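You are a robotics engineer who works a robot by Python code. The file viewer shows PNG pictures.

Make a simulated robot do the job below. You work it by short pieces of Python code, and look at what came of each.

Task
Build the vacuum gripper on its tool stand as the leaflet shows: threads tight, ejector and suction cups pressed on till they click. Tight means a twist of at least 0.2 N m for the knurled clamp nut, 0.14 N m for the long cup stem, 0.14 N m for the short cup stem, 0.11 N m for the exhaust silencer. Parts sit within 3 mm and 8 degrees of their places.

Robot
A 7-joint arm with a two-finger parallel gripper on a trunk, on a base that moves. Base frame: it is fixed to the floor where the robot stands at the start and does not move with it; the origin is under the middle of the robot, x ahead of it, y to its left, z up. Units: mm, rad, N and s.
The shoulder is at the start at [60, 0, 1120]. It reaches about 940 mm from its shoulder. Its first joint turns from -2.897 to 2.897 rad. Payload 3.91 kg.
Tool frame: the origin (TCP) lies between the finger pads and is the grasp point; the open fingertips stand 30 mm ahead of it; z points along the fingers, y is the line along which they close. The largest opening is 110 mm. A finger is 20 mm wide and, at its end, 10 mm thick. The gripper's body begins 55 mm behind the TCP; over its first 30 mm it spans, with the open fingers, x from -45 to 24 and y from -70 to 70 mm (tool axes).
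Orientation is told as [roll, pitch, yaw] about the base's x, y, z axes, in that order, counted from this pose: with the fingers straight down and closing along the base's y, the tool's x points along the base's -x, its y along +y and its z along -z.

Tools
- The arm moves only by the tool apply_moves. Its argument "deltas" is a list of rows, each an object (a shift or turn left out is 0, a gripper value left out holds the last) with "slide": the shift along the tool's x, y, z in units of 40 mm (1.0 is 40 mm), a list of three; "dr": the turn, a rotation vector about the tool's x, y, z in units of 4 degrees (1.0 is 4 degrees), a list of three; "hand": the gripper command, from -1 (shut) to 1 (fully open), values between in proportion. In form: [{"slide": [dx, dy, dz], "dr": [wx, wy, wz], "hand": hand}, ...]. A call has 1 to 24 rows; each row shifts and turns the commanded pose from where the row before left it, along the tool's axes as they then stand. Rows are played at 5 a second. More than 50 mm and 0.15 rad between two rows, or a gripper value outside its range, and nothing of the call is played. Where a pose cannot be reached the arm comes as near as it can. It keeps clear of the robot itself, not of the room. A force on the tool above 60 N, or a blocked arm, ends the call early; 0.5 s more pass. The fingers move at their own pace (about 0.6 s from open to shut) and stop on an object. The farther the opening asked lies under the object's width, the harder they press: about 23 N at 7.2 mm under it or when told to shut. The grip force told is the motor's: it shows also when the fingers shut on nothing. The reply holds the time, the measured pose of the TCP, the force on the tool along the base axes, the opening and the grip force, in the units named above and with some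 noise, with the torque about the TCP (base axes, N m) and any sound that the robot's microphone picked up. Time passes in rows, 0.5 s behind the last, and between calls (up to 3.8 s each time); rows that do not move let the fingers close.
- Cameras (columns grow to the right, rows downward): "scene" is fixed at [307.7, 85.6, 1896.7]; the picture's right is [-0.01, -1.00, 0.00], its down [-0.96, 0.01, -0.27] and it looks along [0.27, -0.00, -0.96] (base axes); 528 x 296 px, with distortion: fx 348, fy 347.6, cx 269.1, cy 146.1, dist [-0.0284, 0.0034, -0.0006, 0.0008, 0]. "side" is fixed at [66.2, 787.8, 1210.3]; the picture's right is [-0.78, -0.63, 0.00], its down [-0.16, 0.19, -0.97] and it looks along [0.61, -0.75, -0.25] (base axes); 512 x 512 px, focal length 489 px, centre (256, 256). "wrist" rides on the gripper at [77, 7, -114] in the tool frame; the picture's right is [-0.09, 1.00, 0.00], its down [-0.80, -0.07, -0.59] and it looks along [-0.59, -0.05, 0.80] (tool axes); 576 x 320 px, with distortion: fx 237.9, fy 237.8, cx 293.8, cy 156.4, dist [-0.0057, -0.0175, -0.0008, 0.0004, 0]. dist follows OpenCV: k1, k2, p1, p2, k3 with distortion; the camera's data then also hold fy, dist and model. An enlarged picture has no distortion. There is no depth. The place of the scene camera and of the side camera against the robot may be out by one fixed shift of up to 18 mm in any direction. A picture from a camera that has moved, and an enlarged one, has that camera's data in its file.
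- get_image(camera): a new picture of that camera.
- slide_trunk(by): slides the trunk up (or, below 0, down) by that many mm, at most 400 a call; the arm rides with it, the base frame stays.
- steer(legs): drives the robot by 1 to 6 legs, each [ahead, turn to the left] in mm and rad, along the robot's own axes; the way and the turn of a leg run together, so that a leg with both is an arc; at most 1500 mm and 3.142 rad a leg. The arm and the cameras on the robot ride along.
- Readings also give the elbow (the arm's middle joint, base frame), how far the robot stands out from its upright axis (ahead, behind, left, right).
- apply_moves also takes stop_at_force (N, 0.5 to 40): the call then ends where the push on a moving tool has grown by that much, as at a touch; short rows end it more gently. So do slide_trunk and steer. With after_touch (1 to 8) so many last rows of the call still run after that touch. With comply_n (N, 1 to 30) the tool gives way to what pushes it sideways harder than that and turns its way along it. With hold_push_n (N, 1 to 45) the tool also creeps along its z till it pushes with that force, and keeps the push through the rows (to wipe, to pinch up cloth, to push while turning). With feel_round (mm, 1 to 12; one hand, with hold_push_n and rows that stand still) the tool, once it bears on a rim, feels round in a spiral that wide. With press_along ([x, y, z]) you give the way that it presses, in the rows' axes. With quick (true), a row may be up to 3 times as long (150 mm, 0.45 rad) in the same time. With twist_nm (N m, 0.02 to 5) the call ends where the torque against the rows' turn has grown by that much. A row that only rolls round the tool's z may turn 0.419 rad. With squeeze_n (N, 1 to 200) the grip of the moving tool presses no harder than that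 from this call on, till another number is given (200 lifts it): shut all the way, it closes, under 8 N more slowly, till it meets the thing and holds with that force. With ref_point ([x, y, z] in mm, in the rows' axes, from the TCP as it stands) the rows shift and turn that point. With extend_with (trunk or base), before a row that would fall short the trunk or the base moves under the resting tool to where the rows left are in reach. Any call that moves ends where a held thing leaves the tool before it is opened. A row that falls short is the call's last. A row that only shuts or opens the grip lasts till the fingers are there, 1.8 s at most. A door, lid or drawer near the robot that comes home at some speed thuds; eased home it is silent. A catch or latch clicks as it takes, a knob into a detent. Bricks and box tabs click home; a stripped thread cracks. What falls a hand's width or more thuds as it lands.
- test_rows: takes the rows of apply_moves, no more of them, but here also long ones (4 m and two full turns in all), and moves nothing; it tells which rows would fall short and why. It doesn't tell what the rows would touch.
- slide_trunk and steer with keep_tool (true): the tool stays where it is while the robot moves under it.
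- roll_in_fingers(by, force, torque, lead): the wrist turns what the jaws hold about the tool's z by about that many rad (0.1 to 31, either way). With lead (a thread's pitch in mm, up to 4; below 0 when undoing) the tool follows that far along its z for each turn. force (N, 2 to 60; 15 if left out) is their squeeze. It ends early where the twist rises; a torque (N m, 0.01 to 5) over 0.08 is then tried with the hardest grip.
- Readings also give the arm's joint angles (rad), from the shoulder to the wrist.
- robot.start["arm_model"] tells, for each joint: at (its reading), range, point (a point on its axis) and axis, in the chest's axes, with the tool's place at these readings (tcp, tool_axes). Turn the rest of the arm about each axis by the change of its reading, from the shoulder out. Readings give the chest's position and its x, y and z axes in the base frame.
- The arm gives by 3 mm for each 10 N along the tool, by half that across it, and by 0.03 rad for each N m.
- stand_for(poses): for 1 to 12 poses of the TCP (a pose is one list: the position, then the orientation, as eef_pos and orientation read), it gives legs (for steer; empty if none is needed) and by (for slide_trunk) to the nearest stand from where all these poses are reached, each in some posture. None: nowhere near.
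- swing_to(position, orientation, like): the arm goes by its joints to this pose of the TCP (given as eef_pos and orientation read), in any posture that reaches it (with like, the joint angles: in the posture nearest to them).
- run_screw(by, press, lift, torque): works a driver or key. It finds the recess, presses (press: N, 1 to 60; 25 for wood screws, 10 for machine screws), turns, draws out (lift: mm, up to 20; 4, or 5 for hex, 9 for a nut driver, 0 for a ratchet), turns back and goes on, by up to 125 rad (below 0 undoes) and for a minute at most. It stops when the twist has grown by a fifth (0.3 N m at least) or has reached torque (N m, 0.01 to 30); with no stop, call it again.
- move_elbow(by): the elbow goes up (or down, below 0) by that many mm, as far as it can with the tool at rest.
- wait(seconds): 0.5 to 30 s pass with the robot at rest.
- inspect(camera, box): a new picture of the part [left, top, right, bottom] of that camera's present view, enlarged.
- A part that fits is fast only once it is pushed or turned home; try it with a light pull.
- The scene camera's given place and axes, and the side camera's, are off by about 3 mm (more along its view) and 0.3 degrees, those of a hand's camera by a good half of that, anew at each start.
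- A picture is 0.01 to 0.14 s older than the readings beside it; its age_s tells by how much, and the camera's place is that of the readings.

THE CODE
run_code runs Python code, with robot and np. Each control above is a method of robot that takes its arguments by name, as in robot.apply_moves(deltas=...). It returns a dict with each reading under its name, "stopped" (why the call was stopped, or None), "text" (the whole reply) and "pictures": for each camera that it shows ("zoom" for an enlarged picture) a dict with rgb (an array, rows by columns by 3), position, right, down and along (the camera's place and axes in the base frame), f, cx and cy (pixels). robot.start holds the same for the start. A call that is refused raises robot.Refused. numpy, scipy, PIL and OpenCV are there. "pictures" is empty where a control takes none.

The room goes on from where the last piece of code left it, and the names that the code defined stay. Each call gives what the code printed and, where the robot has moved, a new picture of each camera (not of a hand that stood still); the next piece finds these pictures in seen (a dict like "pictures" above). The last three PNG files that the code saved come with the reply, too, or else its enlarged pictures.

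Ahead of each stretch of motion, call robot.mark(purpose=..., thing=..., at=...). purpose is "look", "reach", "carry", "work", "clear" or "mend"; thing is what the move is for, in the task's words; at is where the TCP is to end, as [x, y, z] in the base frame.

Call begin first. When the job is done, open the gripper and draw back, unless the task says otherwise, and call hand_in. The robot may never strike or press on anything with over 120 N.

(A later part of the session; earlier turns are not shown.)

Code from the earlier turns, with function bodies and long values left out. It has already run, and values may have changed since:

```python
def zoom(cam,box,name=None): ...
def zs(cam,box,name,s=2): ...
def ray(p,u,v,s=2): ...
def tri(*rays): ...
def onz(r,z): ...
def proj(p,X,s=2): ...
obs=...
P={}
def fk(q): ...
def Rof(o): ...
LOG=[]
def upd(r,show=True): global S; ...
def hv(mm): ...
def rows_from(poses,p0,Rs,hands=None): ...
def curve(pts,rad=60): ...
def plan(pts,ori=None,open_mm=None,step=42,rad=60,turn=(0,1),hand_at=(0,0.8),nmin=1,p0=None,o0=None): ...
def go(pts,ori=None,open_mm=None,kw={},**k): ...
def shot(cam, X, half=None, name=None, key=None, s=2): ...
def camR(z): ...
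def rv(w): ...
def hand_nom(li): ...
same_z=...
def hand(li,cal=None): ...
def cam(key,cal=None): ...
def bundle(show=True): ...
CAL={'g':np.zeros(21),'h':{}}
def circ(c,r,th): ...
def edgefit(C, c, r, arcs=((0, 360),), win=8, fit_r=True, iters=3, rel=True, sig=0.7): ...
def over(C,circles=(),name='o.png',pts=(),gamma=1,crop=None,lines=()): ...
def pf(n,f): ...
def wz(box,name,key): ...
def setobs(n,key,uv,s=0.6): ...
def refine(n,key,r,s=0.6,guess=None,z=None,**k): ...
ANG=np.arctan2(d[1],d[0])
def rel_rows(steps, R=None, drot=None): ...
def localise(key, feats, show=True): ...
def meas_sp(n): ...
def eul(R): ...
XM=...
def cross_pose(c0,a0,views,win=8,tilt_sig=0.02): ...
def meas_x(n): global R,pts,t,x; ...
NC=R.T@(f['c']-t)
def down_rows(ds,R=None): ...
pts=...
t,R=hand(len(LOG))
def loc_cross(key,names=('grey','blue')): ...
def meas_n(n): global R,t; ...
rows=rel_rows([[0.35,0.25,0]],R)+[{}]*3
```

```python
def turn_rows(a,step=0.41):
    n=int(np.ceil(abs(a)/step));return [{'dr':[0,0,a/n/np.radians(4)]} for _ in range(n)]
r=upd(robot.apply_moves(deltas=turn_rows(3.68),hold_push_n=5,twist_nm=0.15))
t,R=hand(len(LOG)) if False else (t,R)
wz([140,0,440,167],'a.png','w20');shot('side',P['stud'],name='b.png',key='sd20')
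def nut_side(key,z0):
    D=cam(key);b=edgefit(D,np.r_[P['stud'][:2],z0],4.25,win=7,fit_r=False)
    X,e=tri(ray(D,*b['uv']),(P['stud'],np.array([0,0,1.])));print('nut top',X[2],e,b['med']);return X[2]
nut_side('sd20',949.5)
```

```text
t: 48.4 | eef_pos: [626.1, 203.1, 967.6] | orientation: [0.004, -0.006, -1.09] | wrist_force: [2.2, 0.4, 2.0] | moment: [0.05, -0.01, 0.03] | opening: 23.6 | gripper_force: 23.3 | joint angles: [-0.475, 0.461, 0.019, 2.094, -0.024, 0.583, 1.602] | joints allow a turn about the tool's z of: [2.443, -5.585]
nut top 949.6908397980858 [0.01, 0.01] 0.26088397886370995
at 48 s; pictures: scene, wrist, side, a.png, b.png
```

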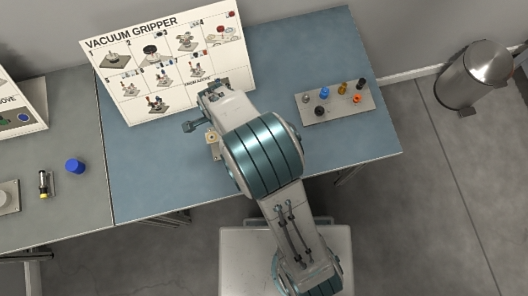

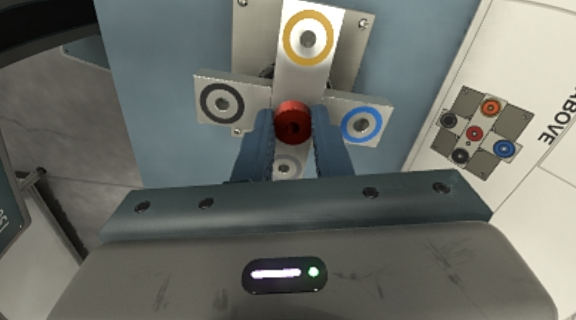

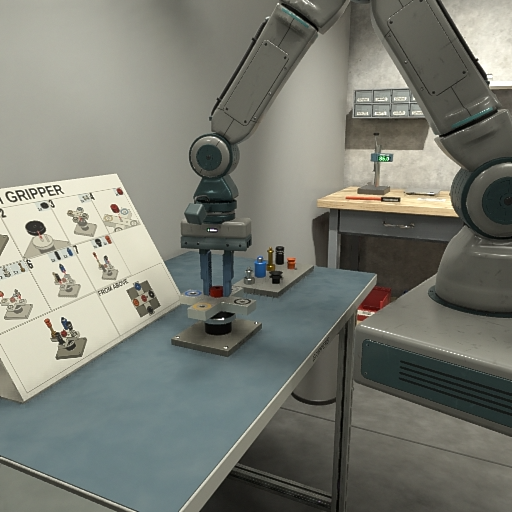

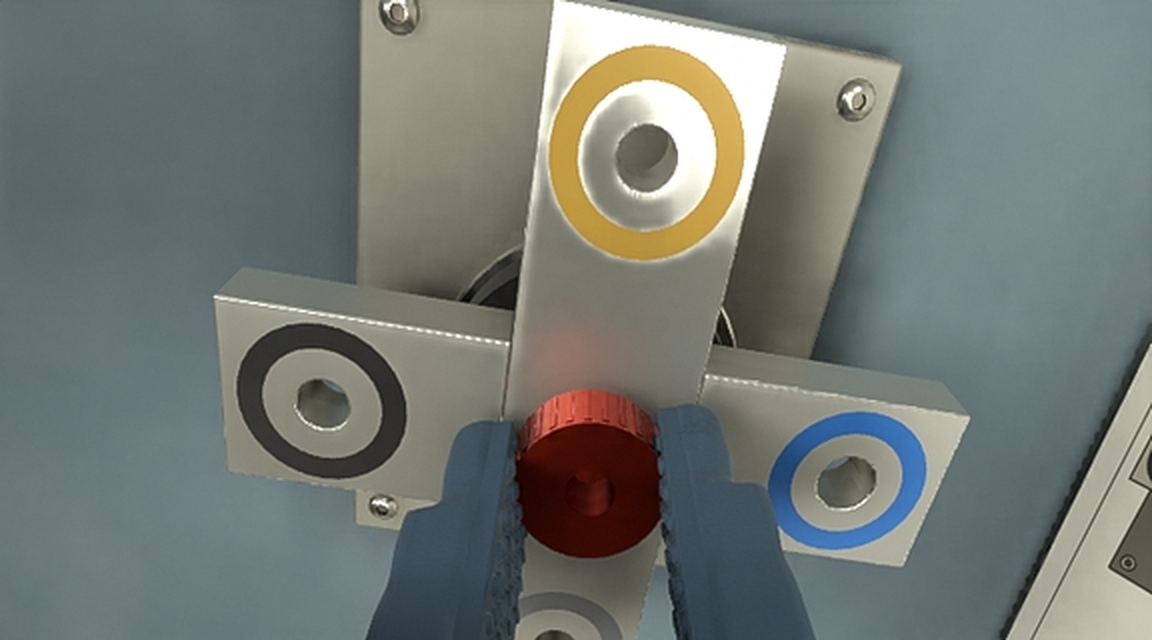

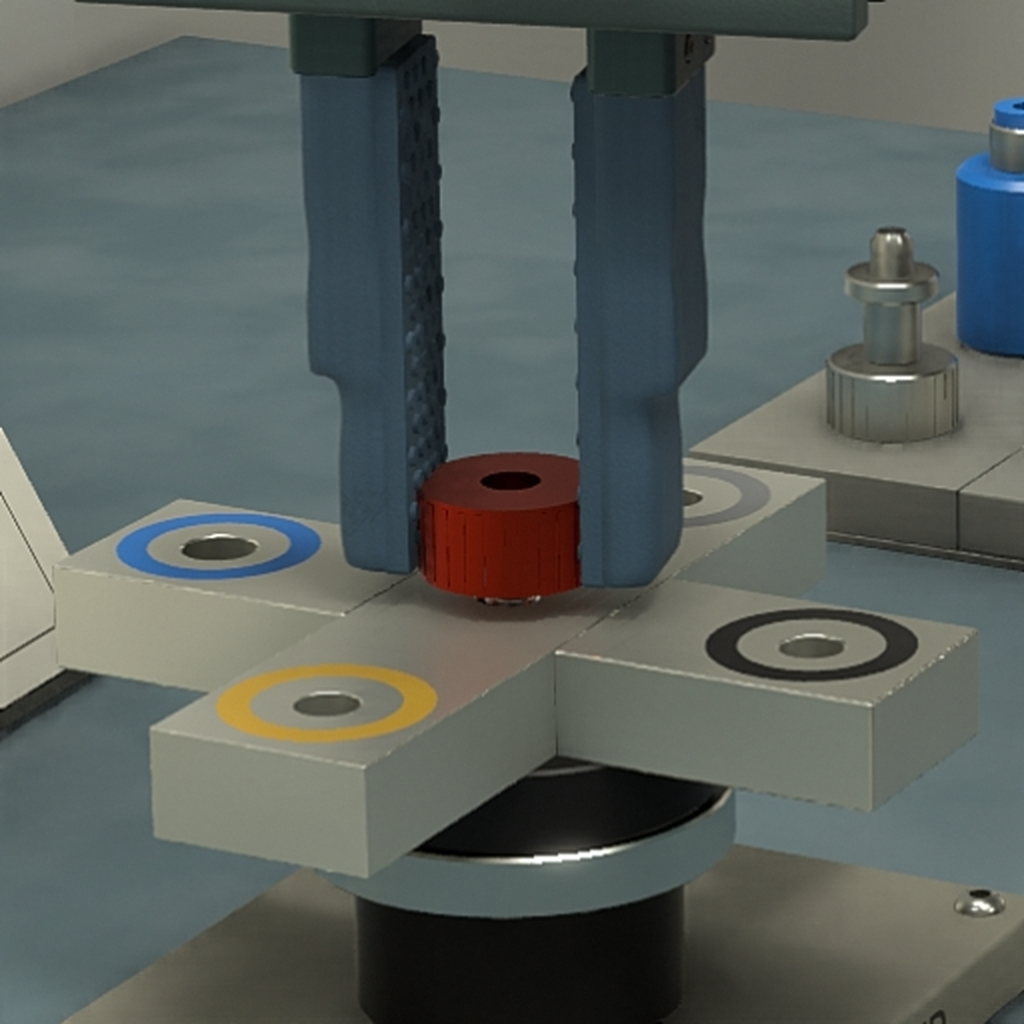

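```python
r=upd(robot.roll_in_fingers(by=25,force=15,torque=0.28,lead=1.25))
wz([140,0,440,167],'a.png','w21');shot('side',P['stud'],name='b.png',key='sd21')
```

```text
t: 107.9 | eef_pos: [626.2, 202.3, 963.6] | orientation: [-0.006, -0.003, 0.037] | wrist_force: [-1.1, 0.6, -0.6] | mean force: [0.15, -0.21, -0.04] | moment: [-0.01, 0.05, 0.01] | opening: 37.8 | gripper_force: 0.1 | joint angles: [-0.534, 0.471, -0.049, 2.093, 0.031, 0.578, 0.428] | fingers rolled: 21.834 | strokes: 11 | stopped: the twist at the wrist rose to the torque asked for
STOPPED the twist at the wrist rose to the torque asked for
at 108 s; pictures: scene, wrist, side, a.png, b.png
```

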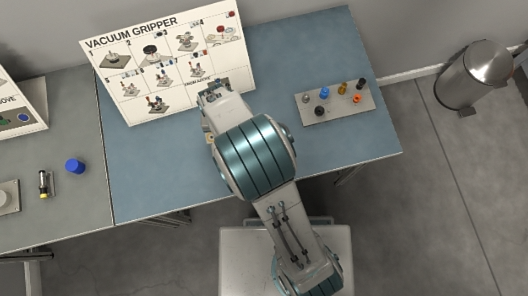

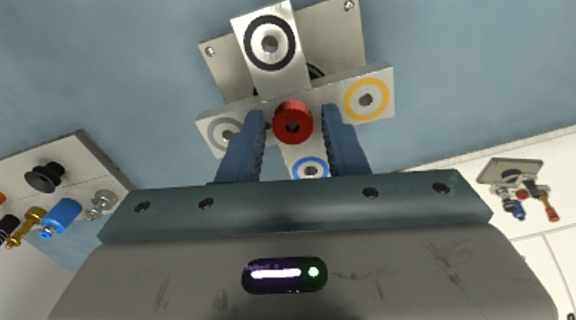

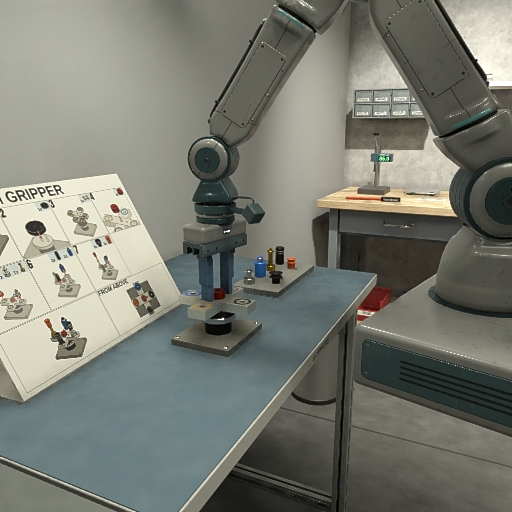

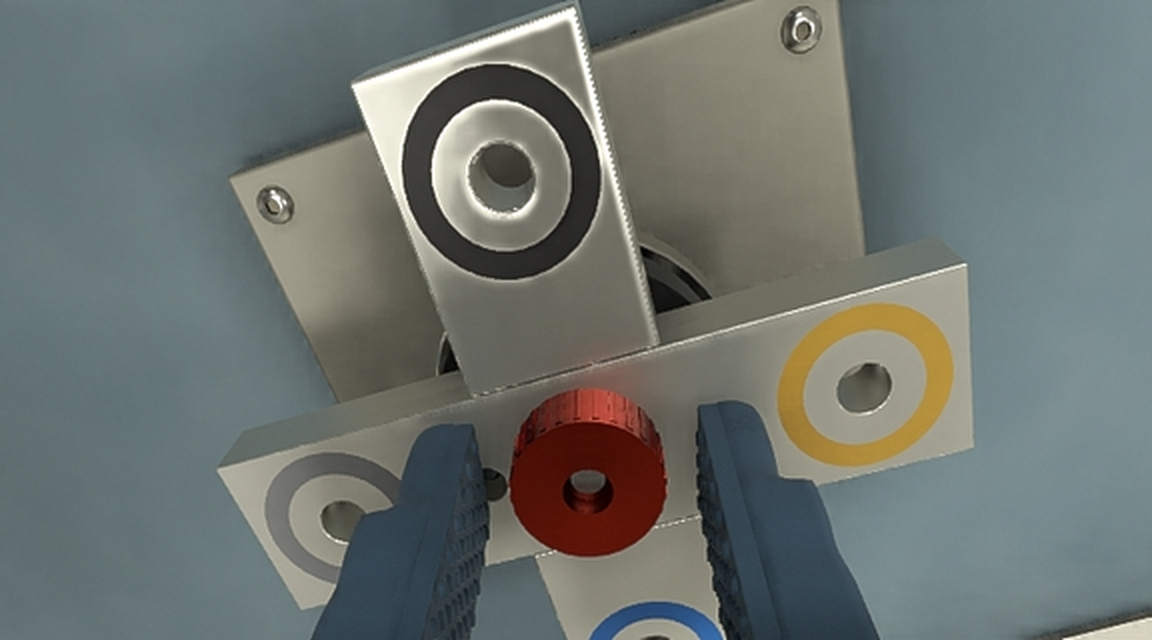

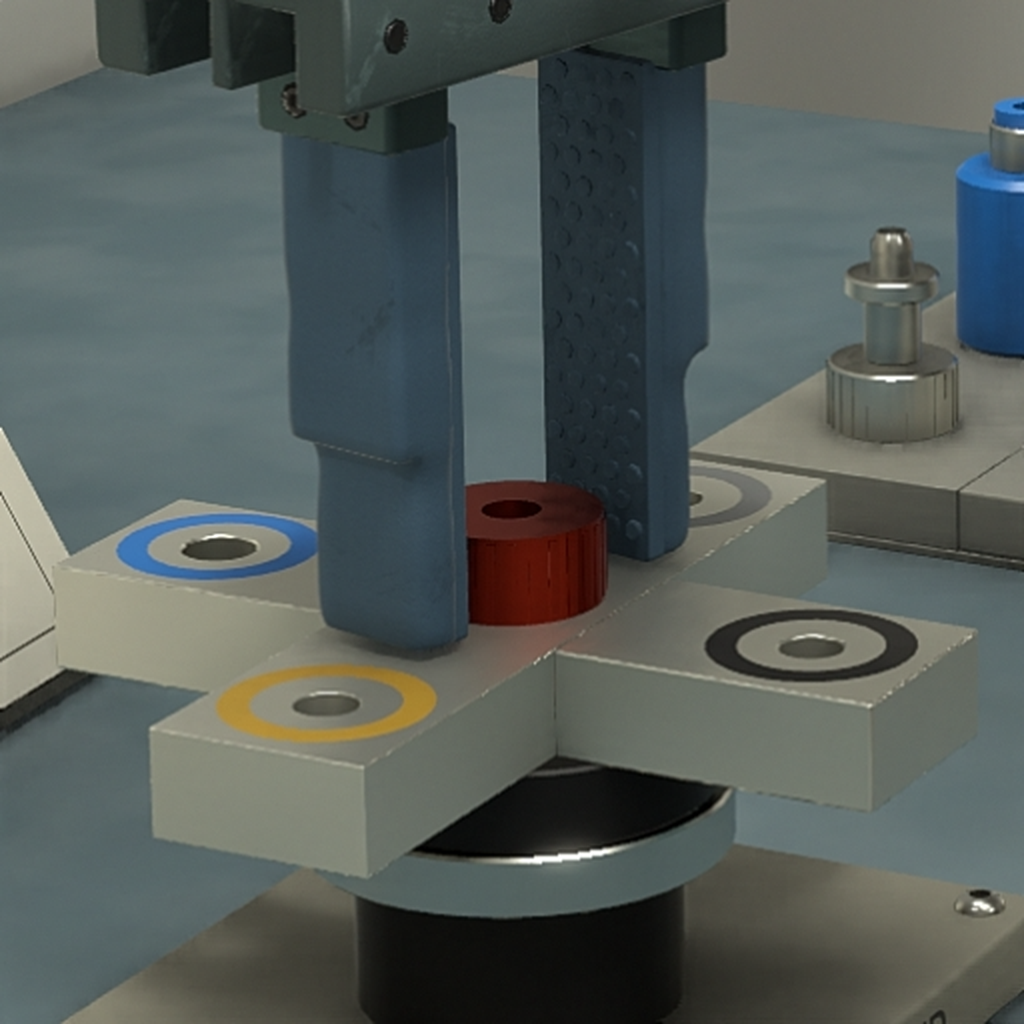

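```python
nut_side('sd21',945.6)
for n in['gold','blk']: pf(n,edgefit(cam('sd21'),P['m_'+n],14.85,win=4));print(P['m_'+n])
for key,ns in[('w20',['gold','blk','blue']),('w21',['gold','blk'])]:
    for n in ns: refine('m_'+n,key,14.87,win=14,iters=4,s=0.8)
wz([0,125,200,236],None,'w21t')
bundle(False);print(CAL['g'])
shot('side',[770,-110,895],name=None,key='sdT');shot('scene',[750,-125,895],key='scT')
for k in['short','ej','long','sil','cupB','cupO','t_nl','m_grey','m_gold','m_blk','m_blue','stud']:print(k,P[k])
z0=P['t_nl'][2]
prof={'short':[(0,13),(13,13),(27,9.5),(31,9.5),(39,3)],'long':[(0,13),(13,13),(47,9.5),(51,9.5),(59,3)],'ej':[(0,15),(35,15),(49,7)],'sil':[(0,12),(45,12),(47,10)],'cupB':[(0,10),(26,17)],'cupO':[(0,10),(26,12.5)]}
cs=[(np.r_[P[k][:2],z0+h],r_) for k,v in prof.items() for h,r_ in v]
over(cam('sdT'),cs,'a.png',crop=(180,250,850,780));over(cam('scT'),cs,'b.png');over(cam('w21t'),cs,'c.png')
```

```text
nut top 945.4217075114649 [0.02, 0.02] 0.24816937941277512
gold [614.48 251.08 932.69] r 14.86 uv [326.92 702.7 ] med 0.24 120
[614.5  251.03 932.69]
blk [578.05 192.19 932.7 ] r 14.83 uv [811.6  645.08] med 0.23 120
[578.15 192.04 932.7 ]
m_gold w20 [615.07 250.99 932.69] r 14.85 uv [646.87 159.44] med 0.23 120
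m_blk w20 [578.37 192.34 932.7 ] r 14.87 uv [322.65 405.44] med 0.03 120
m_blue w20 [673.78 214.25 932.71] r 14.88 uv [846.38 484.4 ] med 0.04 115
m_gold w21 [615.27 250.6  932.69] r 14.86 uv [864.48 389.57] med 0.21 120
m_blk w21 [578.87 191.73 932.7 ] r 14.87 uv [501.77 179.05] med 0.22 120
[ 3.56 -3.81  4.26  0.21  1.47 -0.1   4.86 -0.67 -3.79  0.28 -2.06  0.69  2.47  1.2   1.03 -1.13 -0.27 -0.38 -3.84 -0.08 -0.83]
short [752.67 -34.02 911.43]
ej [766.12 -92.07 921.65]
long [ 780.8  -150.52  931.3 ]
sil [ 794.2  -208.63  919.38]
cupB [705.49 -72.98 898.31]
cupO [ 747.59 -194.28  898.55]
t_nl [664.05 -24.8  873.  ]
m_grey [637.16 155.64 932.71]
m_gold [614.68 250.96 932.7 ]
m_blk [578.23 192.06 932.72]
m_blue [673.52 214.61 932.73]
stud [625.48 202.73 940.43]
at 108 s; pictures: a.png, b.png, c.png
```

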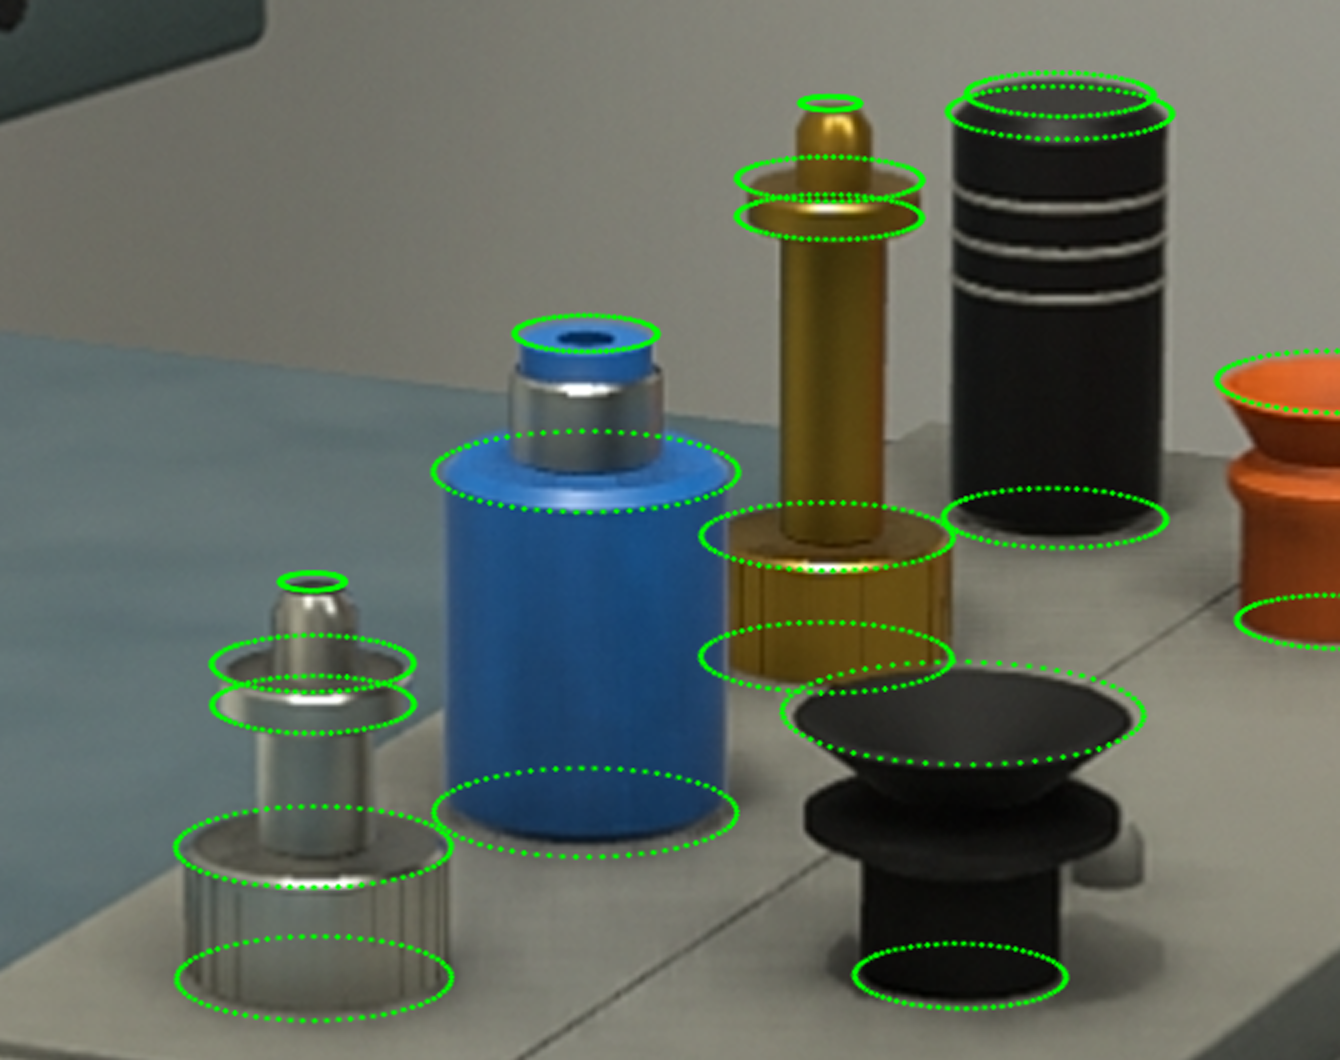

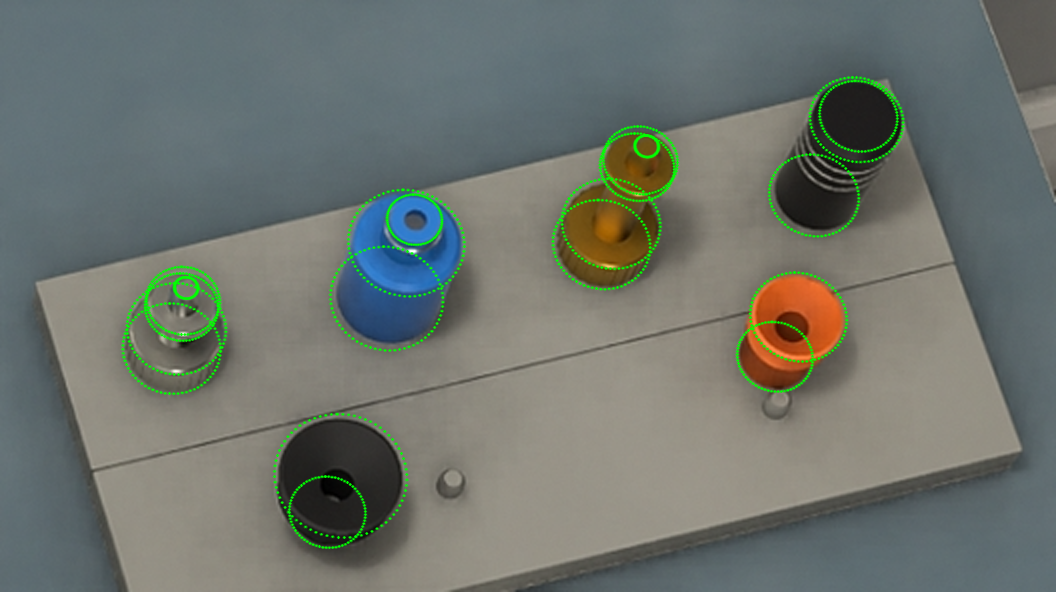

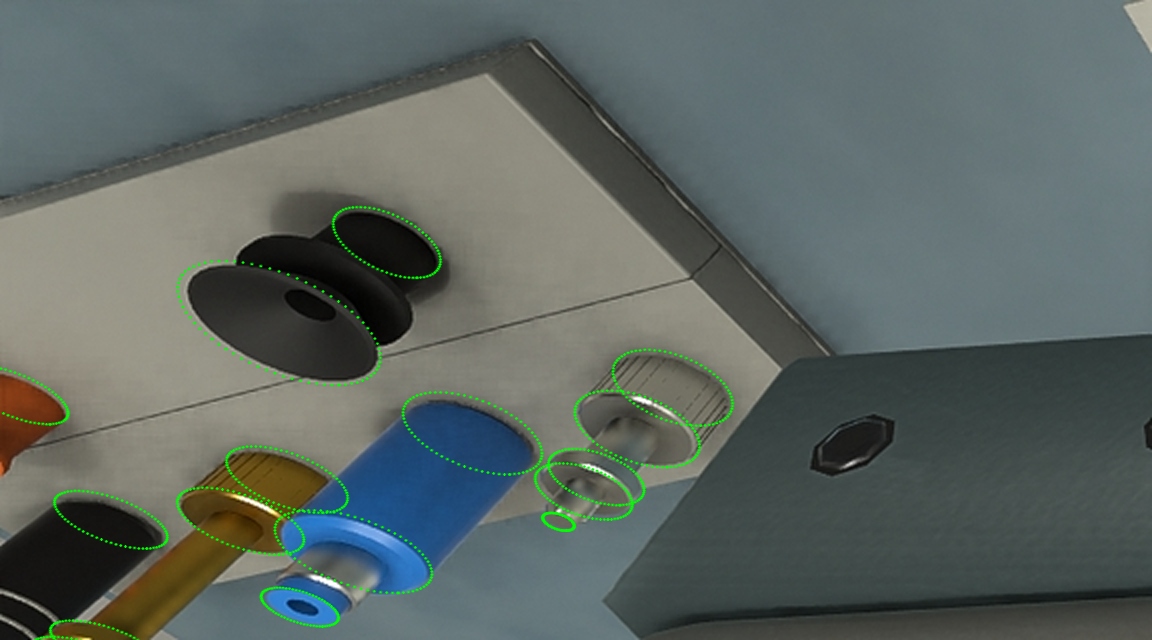

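```python
t,R=hand(len(LOG));Q=P['short']
robot.mark(purpose='reach',thing='short cup stem',at=[Q[0],Q[1],905.7])
go([[t[0],t[1],1012],[Q[0],Q[1],1005],[Q[0],Q[1],928]],ori=1.9,open_mm=43,hand_at=(0.15,1),turn=(0.05,0.9),rad=45,p0=t,o0=eul(R))
shot('wrist',Q-[0,0,15],half=70,name='a.png',key='w22');shot('side',Q-[0,0,5],name='b.png',key='sd22')
t,R=hand(len(LOG));print(t,eul(R)*1000)
```

```text
t: 111.9 | eef_pos: [754.3, -34.8, 928.6] | orientation: [-0.003, -0.004, 1.895] | wrist_force: [0.4, 1.0, 0.0] | moment: [0.05, -0.03, 0.01] | opening: 42.9 | gripper_force: 0.0 | joint angles: [0.288, 0.7, 0.284, 1.824, -0.293, 0.658, -1.728] | joints allow a turn about the tool's z of: [5.76, -1.92]
[753.8  -34.67 928.35] [  -2.3    -4.48 1895.19]
at 112 s; pictures: scene, wrist, side, a.png, b.png
```

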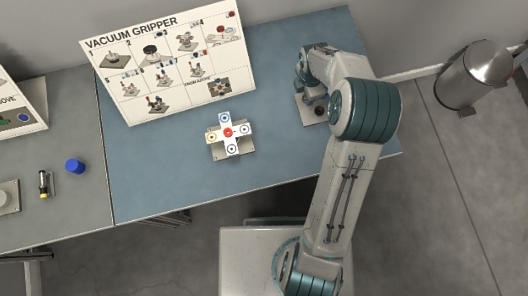

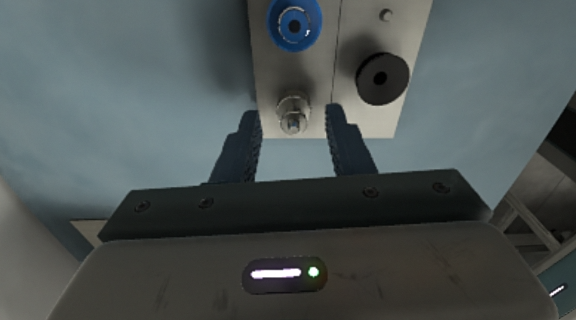

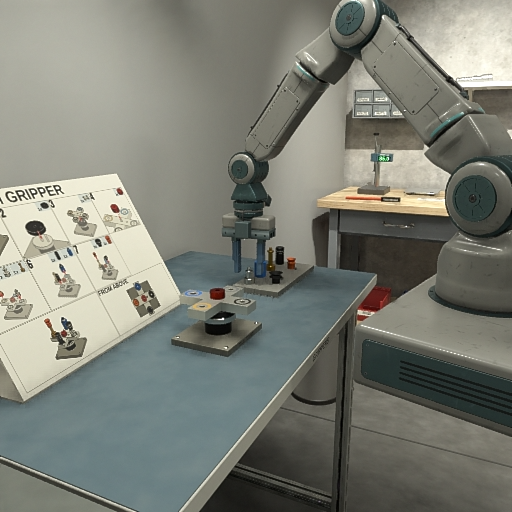

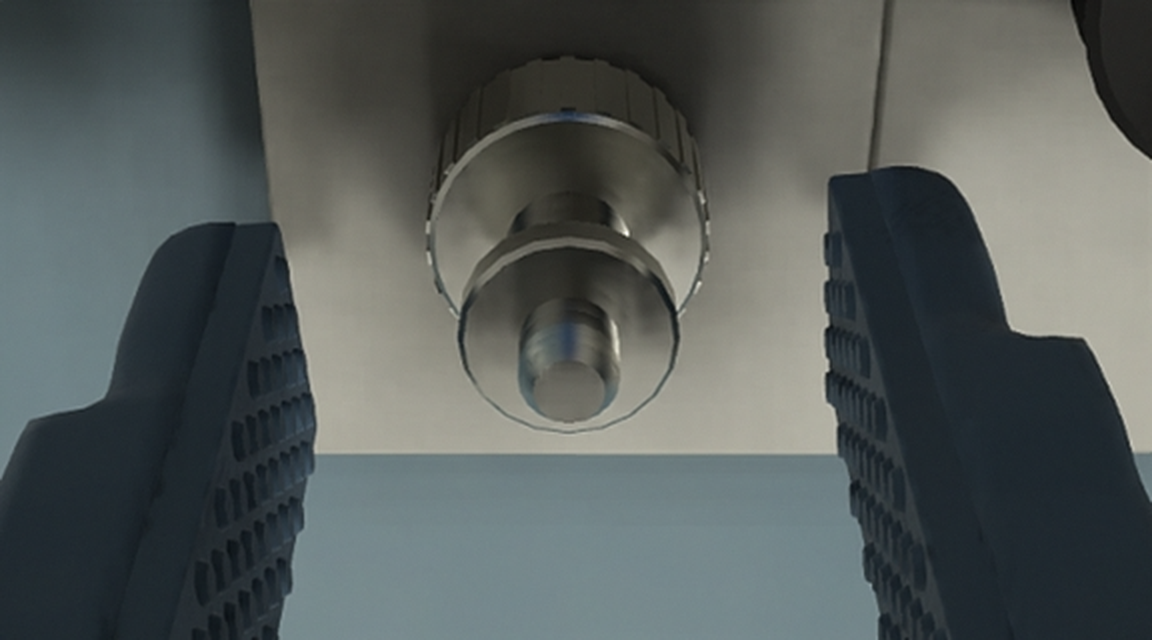

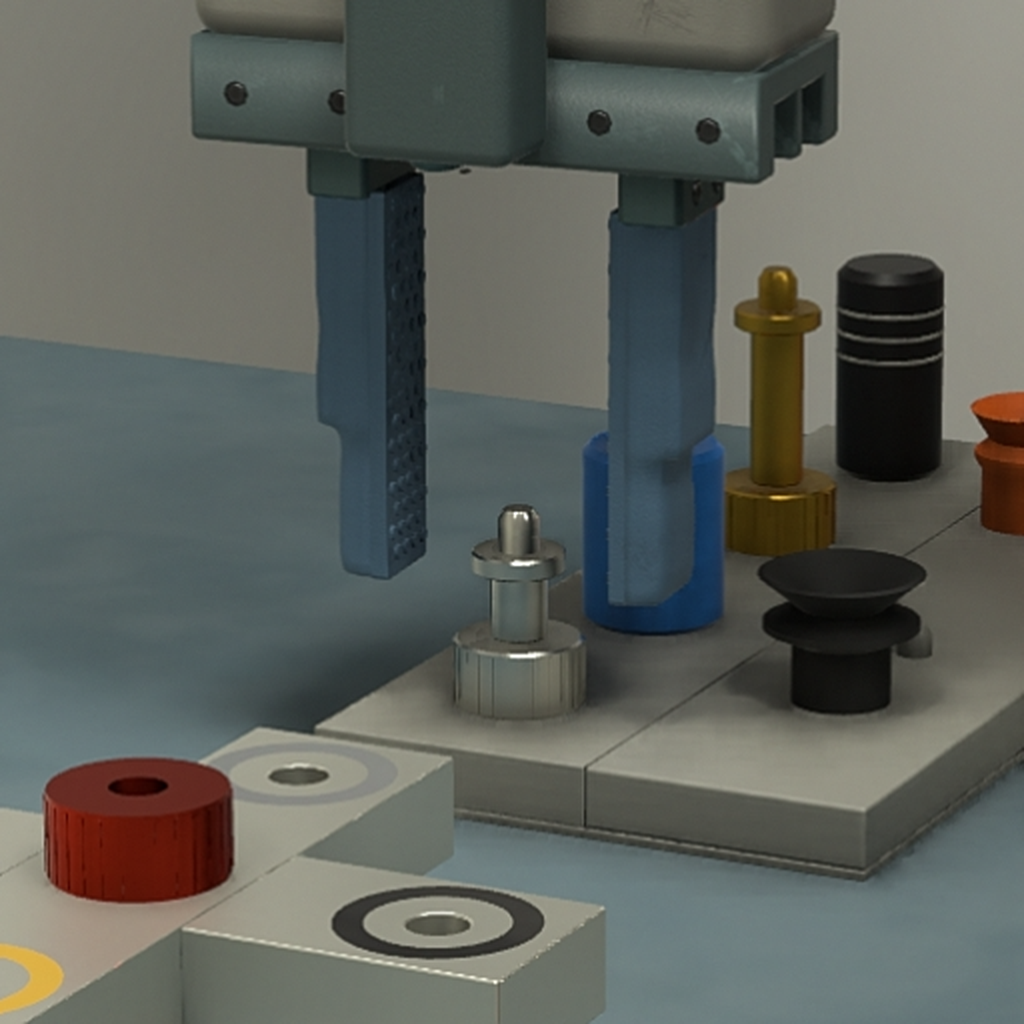

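```python
shot('scene',P['stud'],key='sc22');shot('side',P['stud'],key='sd22s')
for n in['grey','gold','blk','blue']:
    obs['m_'+n]=[o for o in obs['m_'+n] if o[0][0]=='w']
    for key in['sc22','sd22s']: refine('m_'+n,key,14.86,win=3,s=0.5)
wz([230,0,430,111],None,'w22b')
refine('short','w22',2.6,guess=(569,391),win=5,s=1.5)
refine('ej','w22b',6.4,win=12,s=1);refine('ej','sc_tray',6.4,win=3);refine('ej','sd_tray',2.9,win=3);refine('ej','w21t',2.9,win=4,s=1)
refine('cupB','w22b',15.9,win=10,arcs=((70,290),),s=1);refine('cupB','sc_tray',15.9,win=3,arcs=((70,290),));refine('cupB','sd_tray',15.9,win=3,arcs=((80,280),),fit_r=False);refine('cupB','w21t',15.9,win=4,arcs=((80,280),),fit_r=False,s=1)
bundle(False);print(CAL['g'],CAL['h'][len(LOG)])
t,R=hand(len(LOG));print(t,eul(R)*1000,R.T@(P['short']-t))
for k in['short','ej','long','sil','cupB','cupO','t_nl','m_grey','m_gold','m_blk','m_blue','stud']:print(k,P[k])
C=cam('w22');f=edgefit(C,P['short']-[0,0,8],8.4,win=6);pf('collar',f);g=edgefit(C,P['short']-[0,0,25],11.6,arcs=((-100,100),),win=6);pf('knurl',g)
over(C,[(f['c'],f['r']),(g['c'],g['r'])],'a.png');over(cam('w22b'),[(P['ej'],6.4),(P['cupB'],15.9)],'b.png')
```

```text
m_grey sc22 [636.96 155.76 932.71] r 14.85 uv [736.83 280.68] med 0.02 120
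m_grey sd22s [637.   155.73 932.71] r 14.92 uv [672.27 496.49] med 0.24 112
m_gold sc22 [614.56 251.07 932.7 ] r 14.88 uv [344.83 374.17] med 0.01 120
m_gold sd22s [614.69 250.99 932.7 ] r 14.84 uv [326.64 702.6 ] med 0.23 120
m_blk sc22 [578.04 192.23 932.72] r 14.80 uv [584.39 515.1 ] med 0.24 120
m_blk sd22s [578.17 192.15 932.72] r 14.83 uv [811.61 645.06] med 0.24 120
m_blue sc22 [673.44 214.6  932.73] r 14.86 uv [499.48 144.26] med 0.01 120
m_blue sd22s [673.41 214.68 932.73] r 14.83 uv [219.17 546.19] med 0.03 113
short w22 [753.26 -34.45 911.43] r 2.79 uv [569.38 392.29] med 0.46 103
ej w22b [767.27 -92.84 921.65] r 6.79 uv [372.68 164.07] med 0.87 97
ej sc_tray [766.12 -92.27 921.65] r 6.51 uv [409.77 174.01] med 0.26 113
ej sd_tray [765.68 -91.51 921.65] r 2.75 uv [360.46 247.91] med 0.24 120
ej w21t [766.69 -92.22 921.65] r 2.82 uv [302.81 607.53] med 0.04 120
cupB w22b [706.33 -73.36 898.31] r 16.00 uv [875.18 475.68] med 0.13 74
cupB sc_tray [705.49 -72.96 898.31] r 15.91 uv [338.78 416.81] med 0.00 74
cupB sd_tray [705.82 -73.34 898.31] r 15.90 uv [546.42 435.31] med 0.26 67
cupB w21t [706.08 -73.45 898.31] r 15.90 uv [284.28 325.43] med 0.02 67
[ 3.72 -3.79  4.51  0.53  1.44  0.17  4.73 -0.2  -3.6  -0.02 -2.02  0.44  2.45  1.19  1.17 -1.18 -0.27 -0.4  -3.93  0.09 -0.55] [-0.58  0.24  0.15 -0.03  0.   -0.39]
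[753.22 -34.42 928.5 ] [  -2.29   -4.45 1894.8 ] [-0.42  0.43 17.07]
short [752.7  -34.08 911.43]
ej [766.61 -92.51 921.28]
long [ 781.06 -150.68  931.24]
sil [ 794.47 -208.82  919.32]
cupB [705.68 -73.05 898.39]
cupO [ 747.84 -194.48  898.47]
t_nl [664.18 -24.89 872.93]
m_grey [637.14 155.66 932.64]
m_gold [614.72 251.05 932.67]
m_blk [578.2  192.2  932.68]
m_blue [673.57 214.61 932.67]
stud [625.61 202.69 940.38]
collar [752.67 -33.92 903.43] r 8.59 uv [568.47 343.69] med 0.53 110
knurl [752.68 -34.06 886.43] r 11.73 uv [568.14 247.47] med 0.24 66
at 112 s; pictures: a.png, b.png
```

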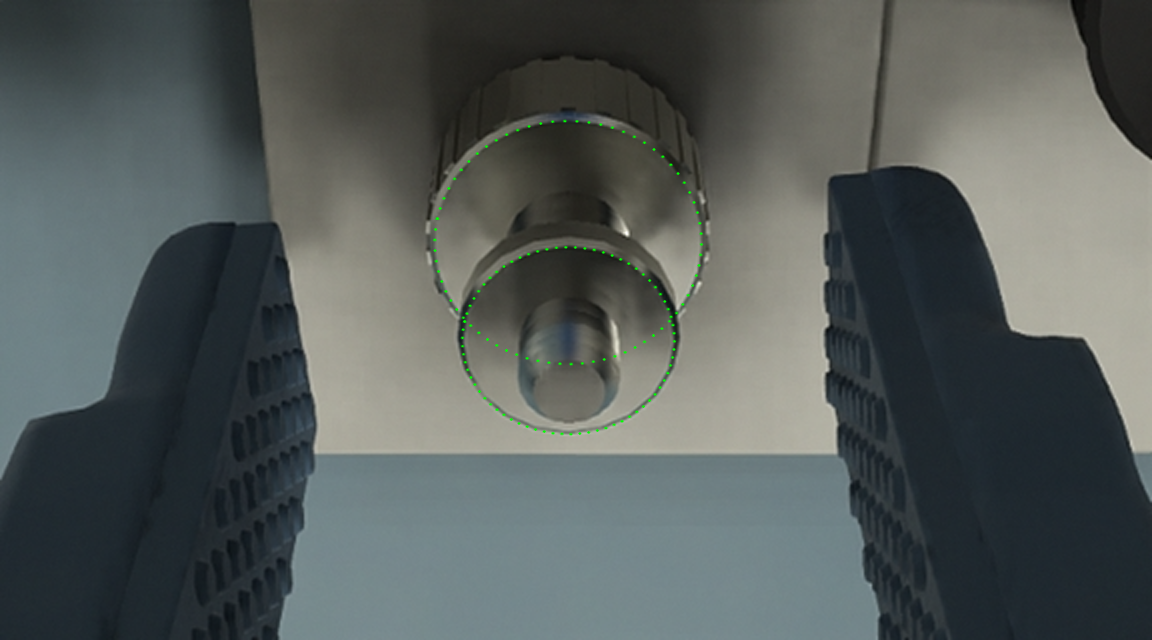

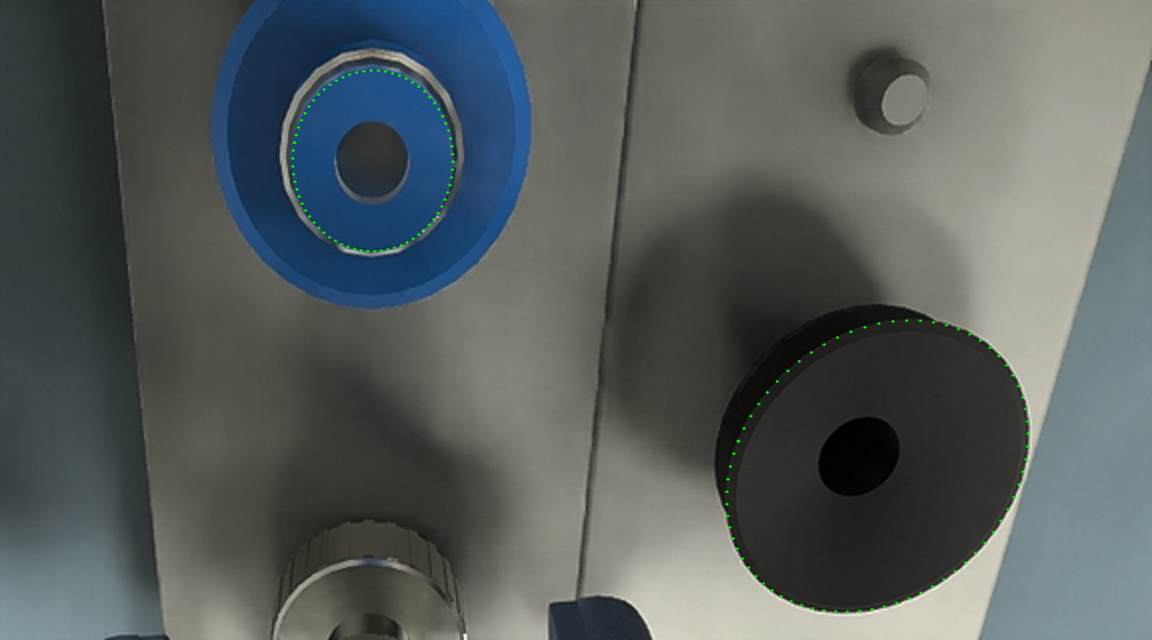

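```python
def grab(Q,z,yaw,gain=0.6,hand_cmd=-1,kw={}):
    tgt=np.r_[t[:2]+gain*(Q[:2]-t[:2]),z]
    e=eul(R);e[:2]*=0.5
    rows=plan([tgt],ori=yaw,step=10,p0=t,o0=e)+[{'hand':hand_cmd}]
    return upd(robot.apply_moves(deltas=rows,**kw))
grab(P['short'],906.2,1.895)
shot('wrist',Q-[0,0,15],half=70,name='a.png',key='w23');shot('side',Q-[0,0,5],name='b.png',key='sd23')
t,R=hand(len(LOG));print(t,eul(R)*1000)
C=cam('w23');f=edgefit(C,P['short']-[0,0,8],8.55,win=14);pf('collar',f);g=edgefit(C,f['c']+[0,0,8],2.75,win=5);pf('tip',g);print(R.T@(f['c']-t),R.T@(g['c']-t))
```

```text
t: 113.6 | eef_pos: [753.1, -35.9, 904.2] | orientation: [0.002, 0.001, 1.902] | wrist_force: [0.5, 0.5, 0.6] | moment: [-0.01, 0.03, 0.02] | opening: 23.1 | gripper_force: 22.7 | joint angles: [0.272, 0.742, 0.265, 1.826, -0.314, 0.616, -1.714] | joints allow a turn about the tool's z of: [5.76, -1.92]
[753.19 -35.26 904.97] [   0.88    0.87 1901.89]
collar [753.14 -35.19 903.43] r 8.40 uv [564.02 351.09] med 0.47 120
tip [753.15 -35.23 911.43] r 2.80 uv [564.39 415.39] med 0.24 111
[-0.09  0.02  1.54] [-0.04  0.03 -6.46]
at 114 s; pictures: scene, wrist, side, a.png, b.png
```

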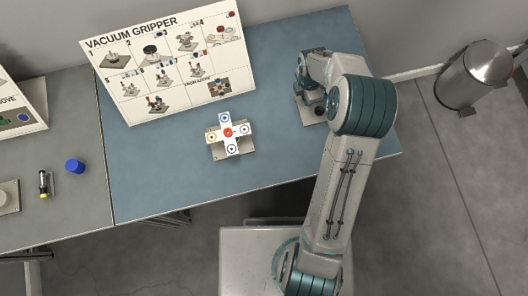

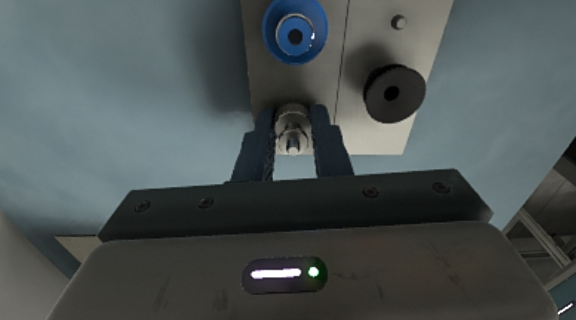

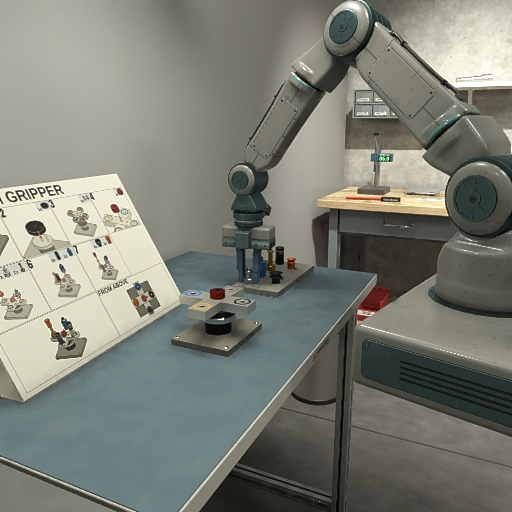

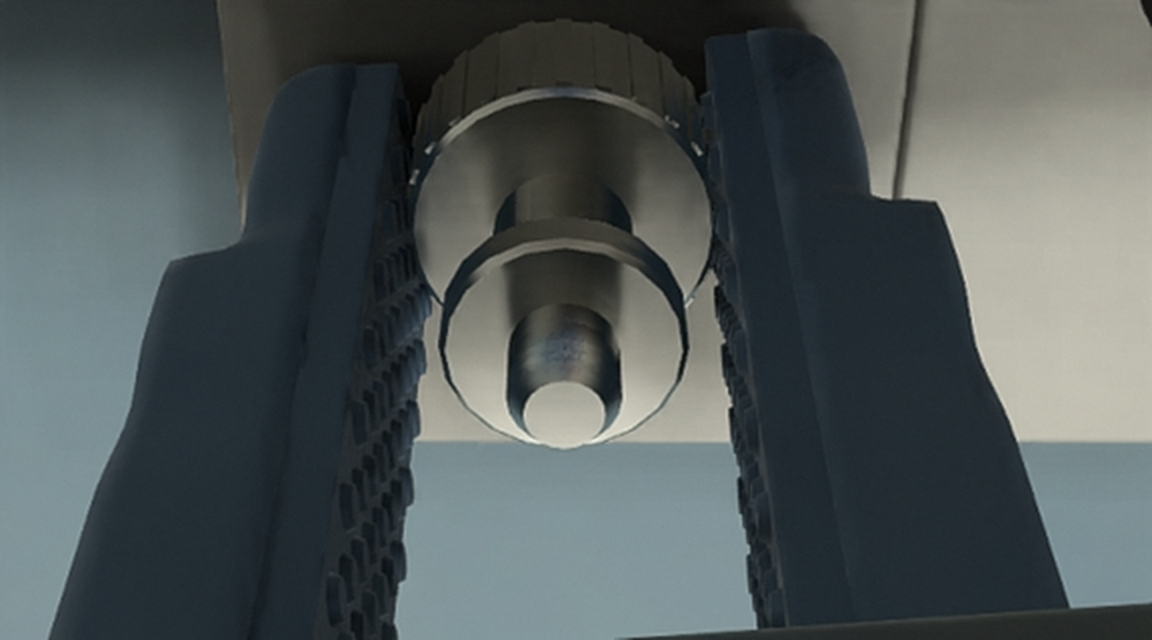

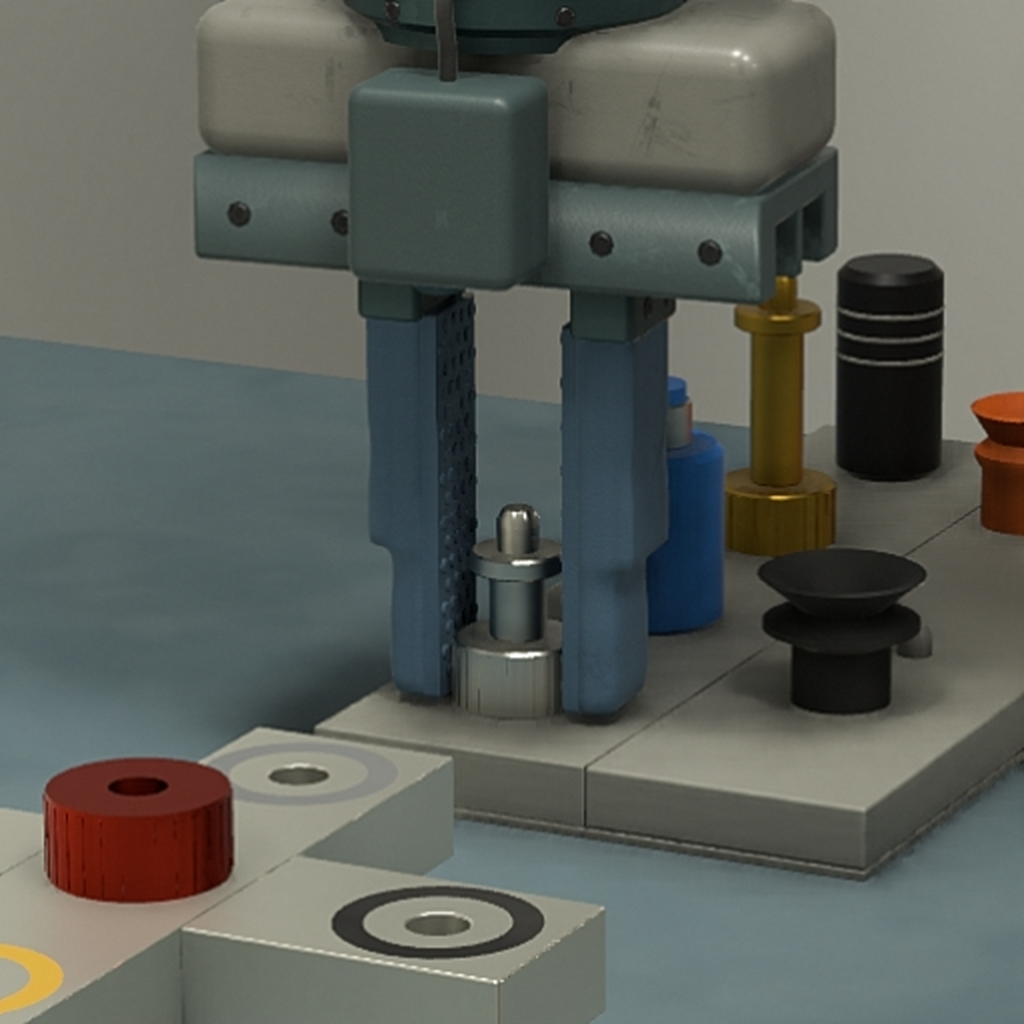

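```python
G=P['m_grey'];robot.mark(purpose='carry',thing='short cup stem',at=[G[0],G[1],969])
def carry(G,zhov,yaw,ztop,lift=(4,9),via=None,turn=(0.1,0.85)):
    p1=t+[0,0,sum(lift)]
    pts=[[t[0],t[1],ztop]]+([via] if via is not None else [])+[[G[0],G[1],ztop],[G[0],G[1],zhov+4]]
    rows=down_rows([-a for a in lift])+plan(pts,ori=yaw,p0=p1,o0=eul(R),step=40,turn=turn,rad=50)+down_rows([2.5,1.5])
    assert len(rows)<=24
    return upd(robot.apply_moves(deltas=rows))
carry(G,981,2.45,1020)
wz([150,0,450,167],'a.png','w24');shot('side',G+[0,0,15],name='b.png',key='sd24');shot('scene',P['stud']+[0,0,10],name='c.png',key='sc24')
t,R=hand(len(LOG));print(t,eul(R)*1000)
```

```text
t: 117.1 | eef_pos: [637.3, 157.6, 983.2] | orientation: [-0.002, -0.004, 2.448] | wrist_force: [0.6, 0.1, -0.7] | moment: [0.02, 0.02, 0.0] | opening: 23.1 | gripper_force: 22.9 | joint angles: [0.052, 0.464, 0.515, 2.119, -0.367, 0.646, -1.733] | joints allow a turn about the tool's z of: [6.109, -1.92]
[637.08 157.18 983.14] [  -2.16   -4.31 2447.81]
at 117 s; pictures: scene, wrist, side, a.png, b.png, c.png
```

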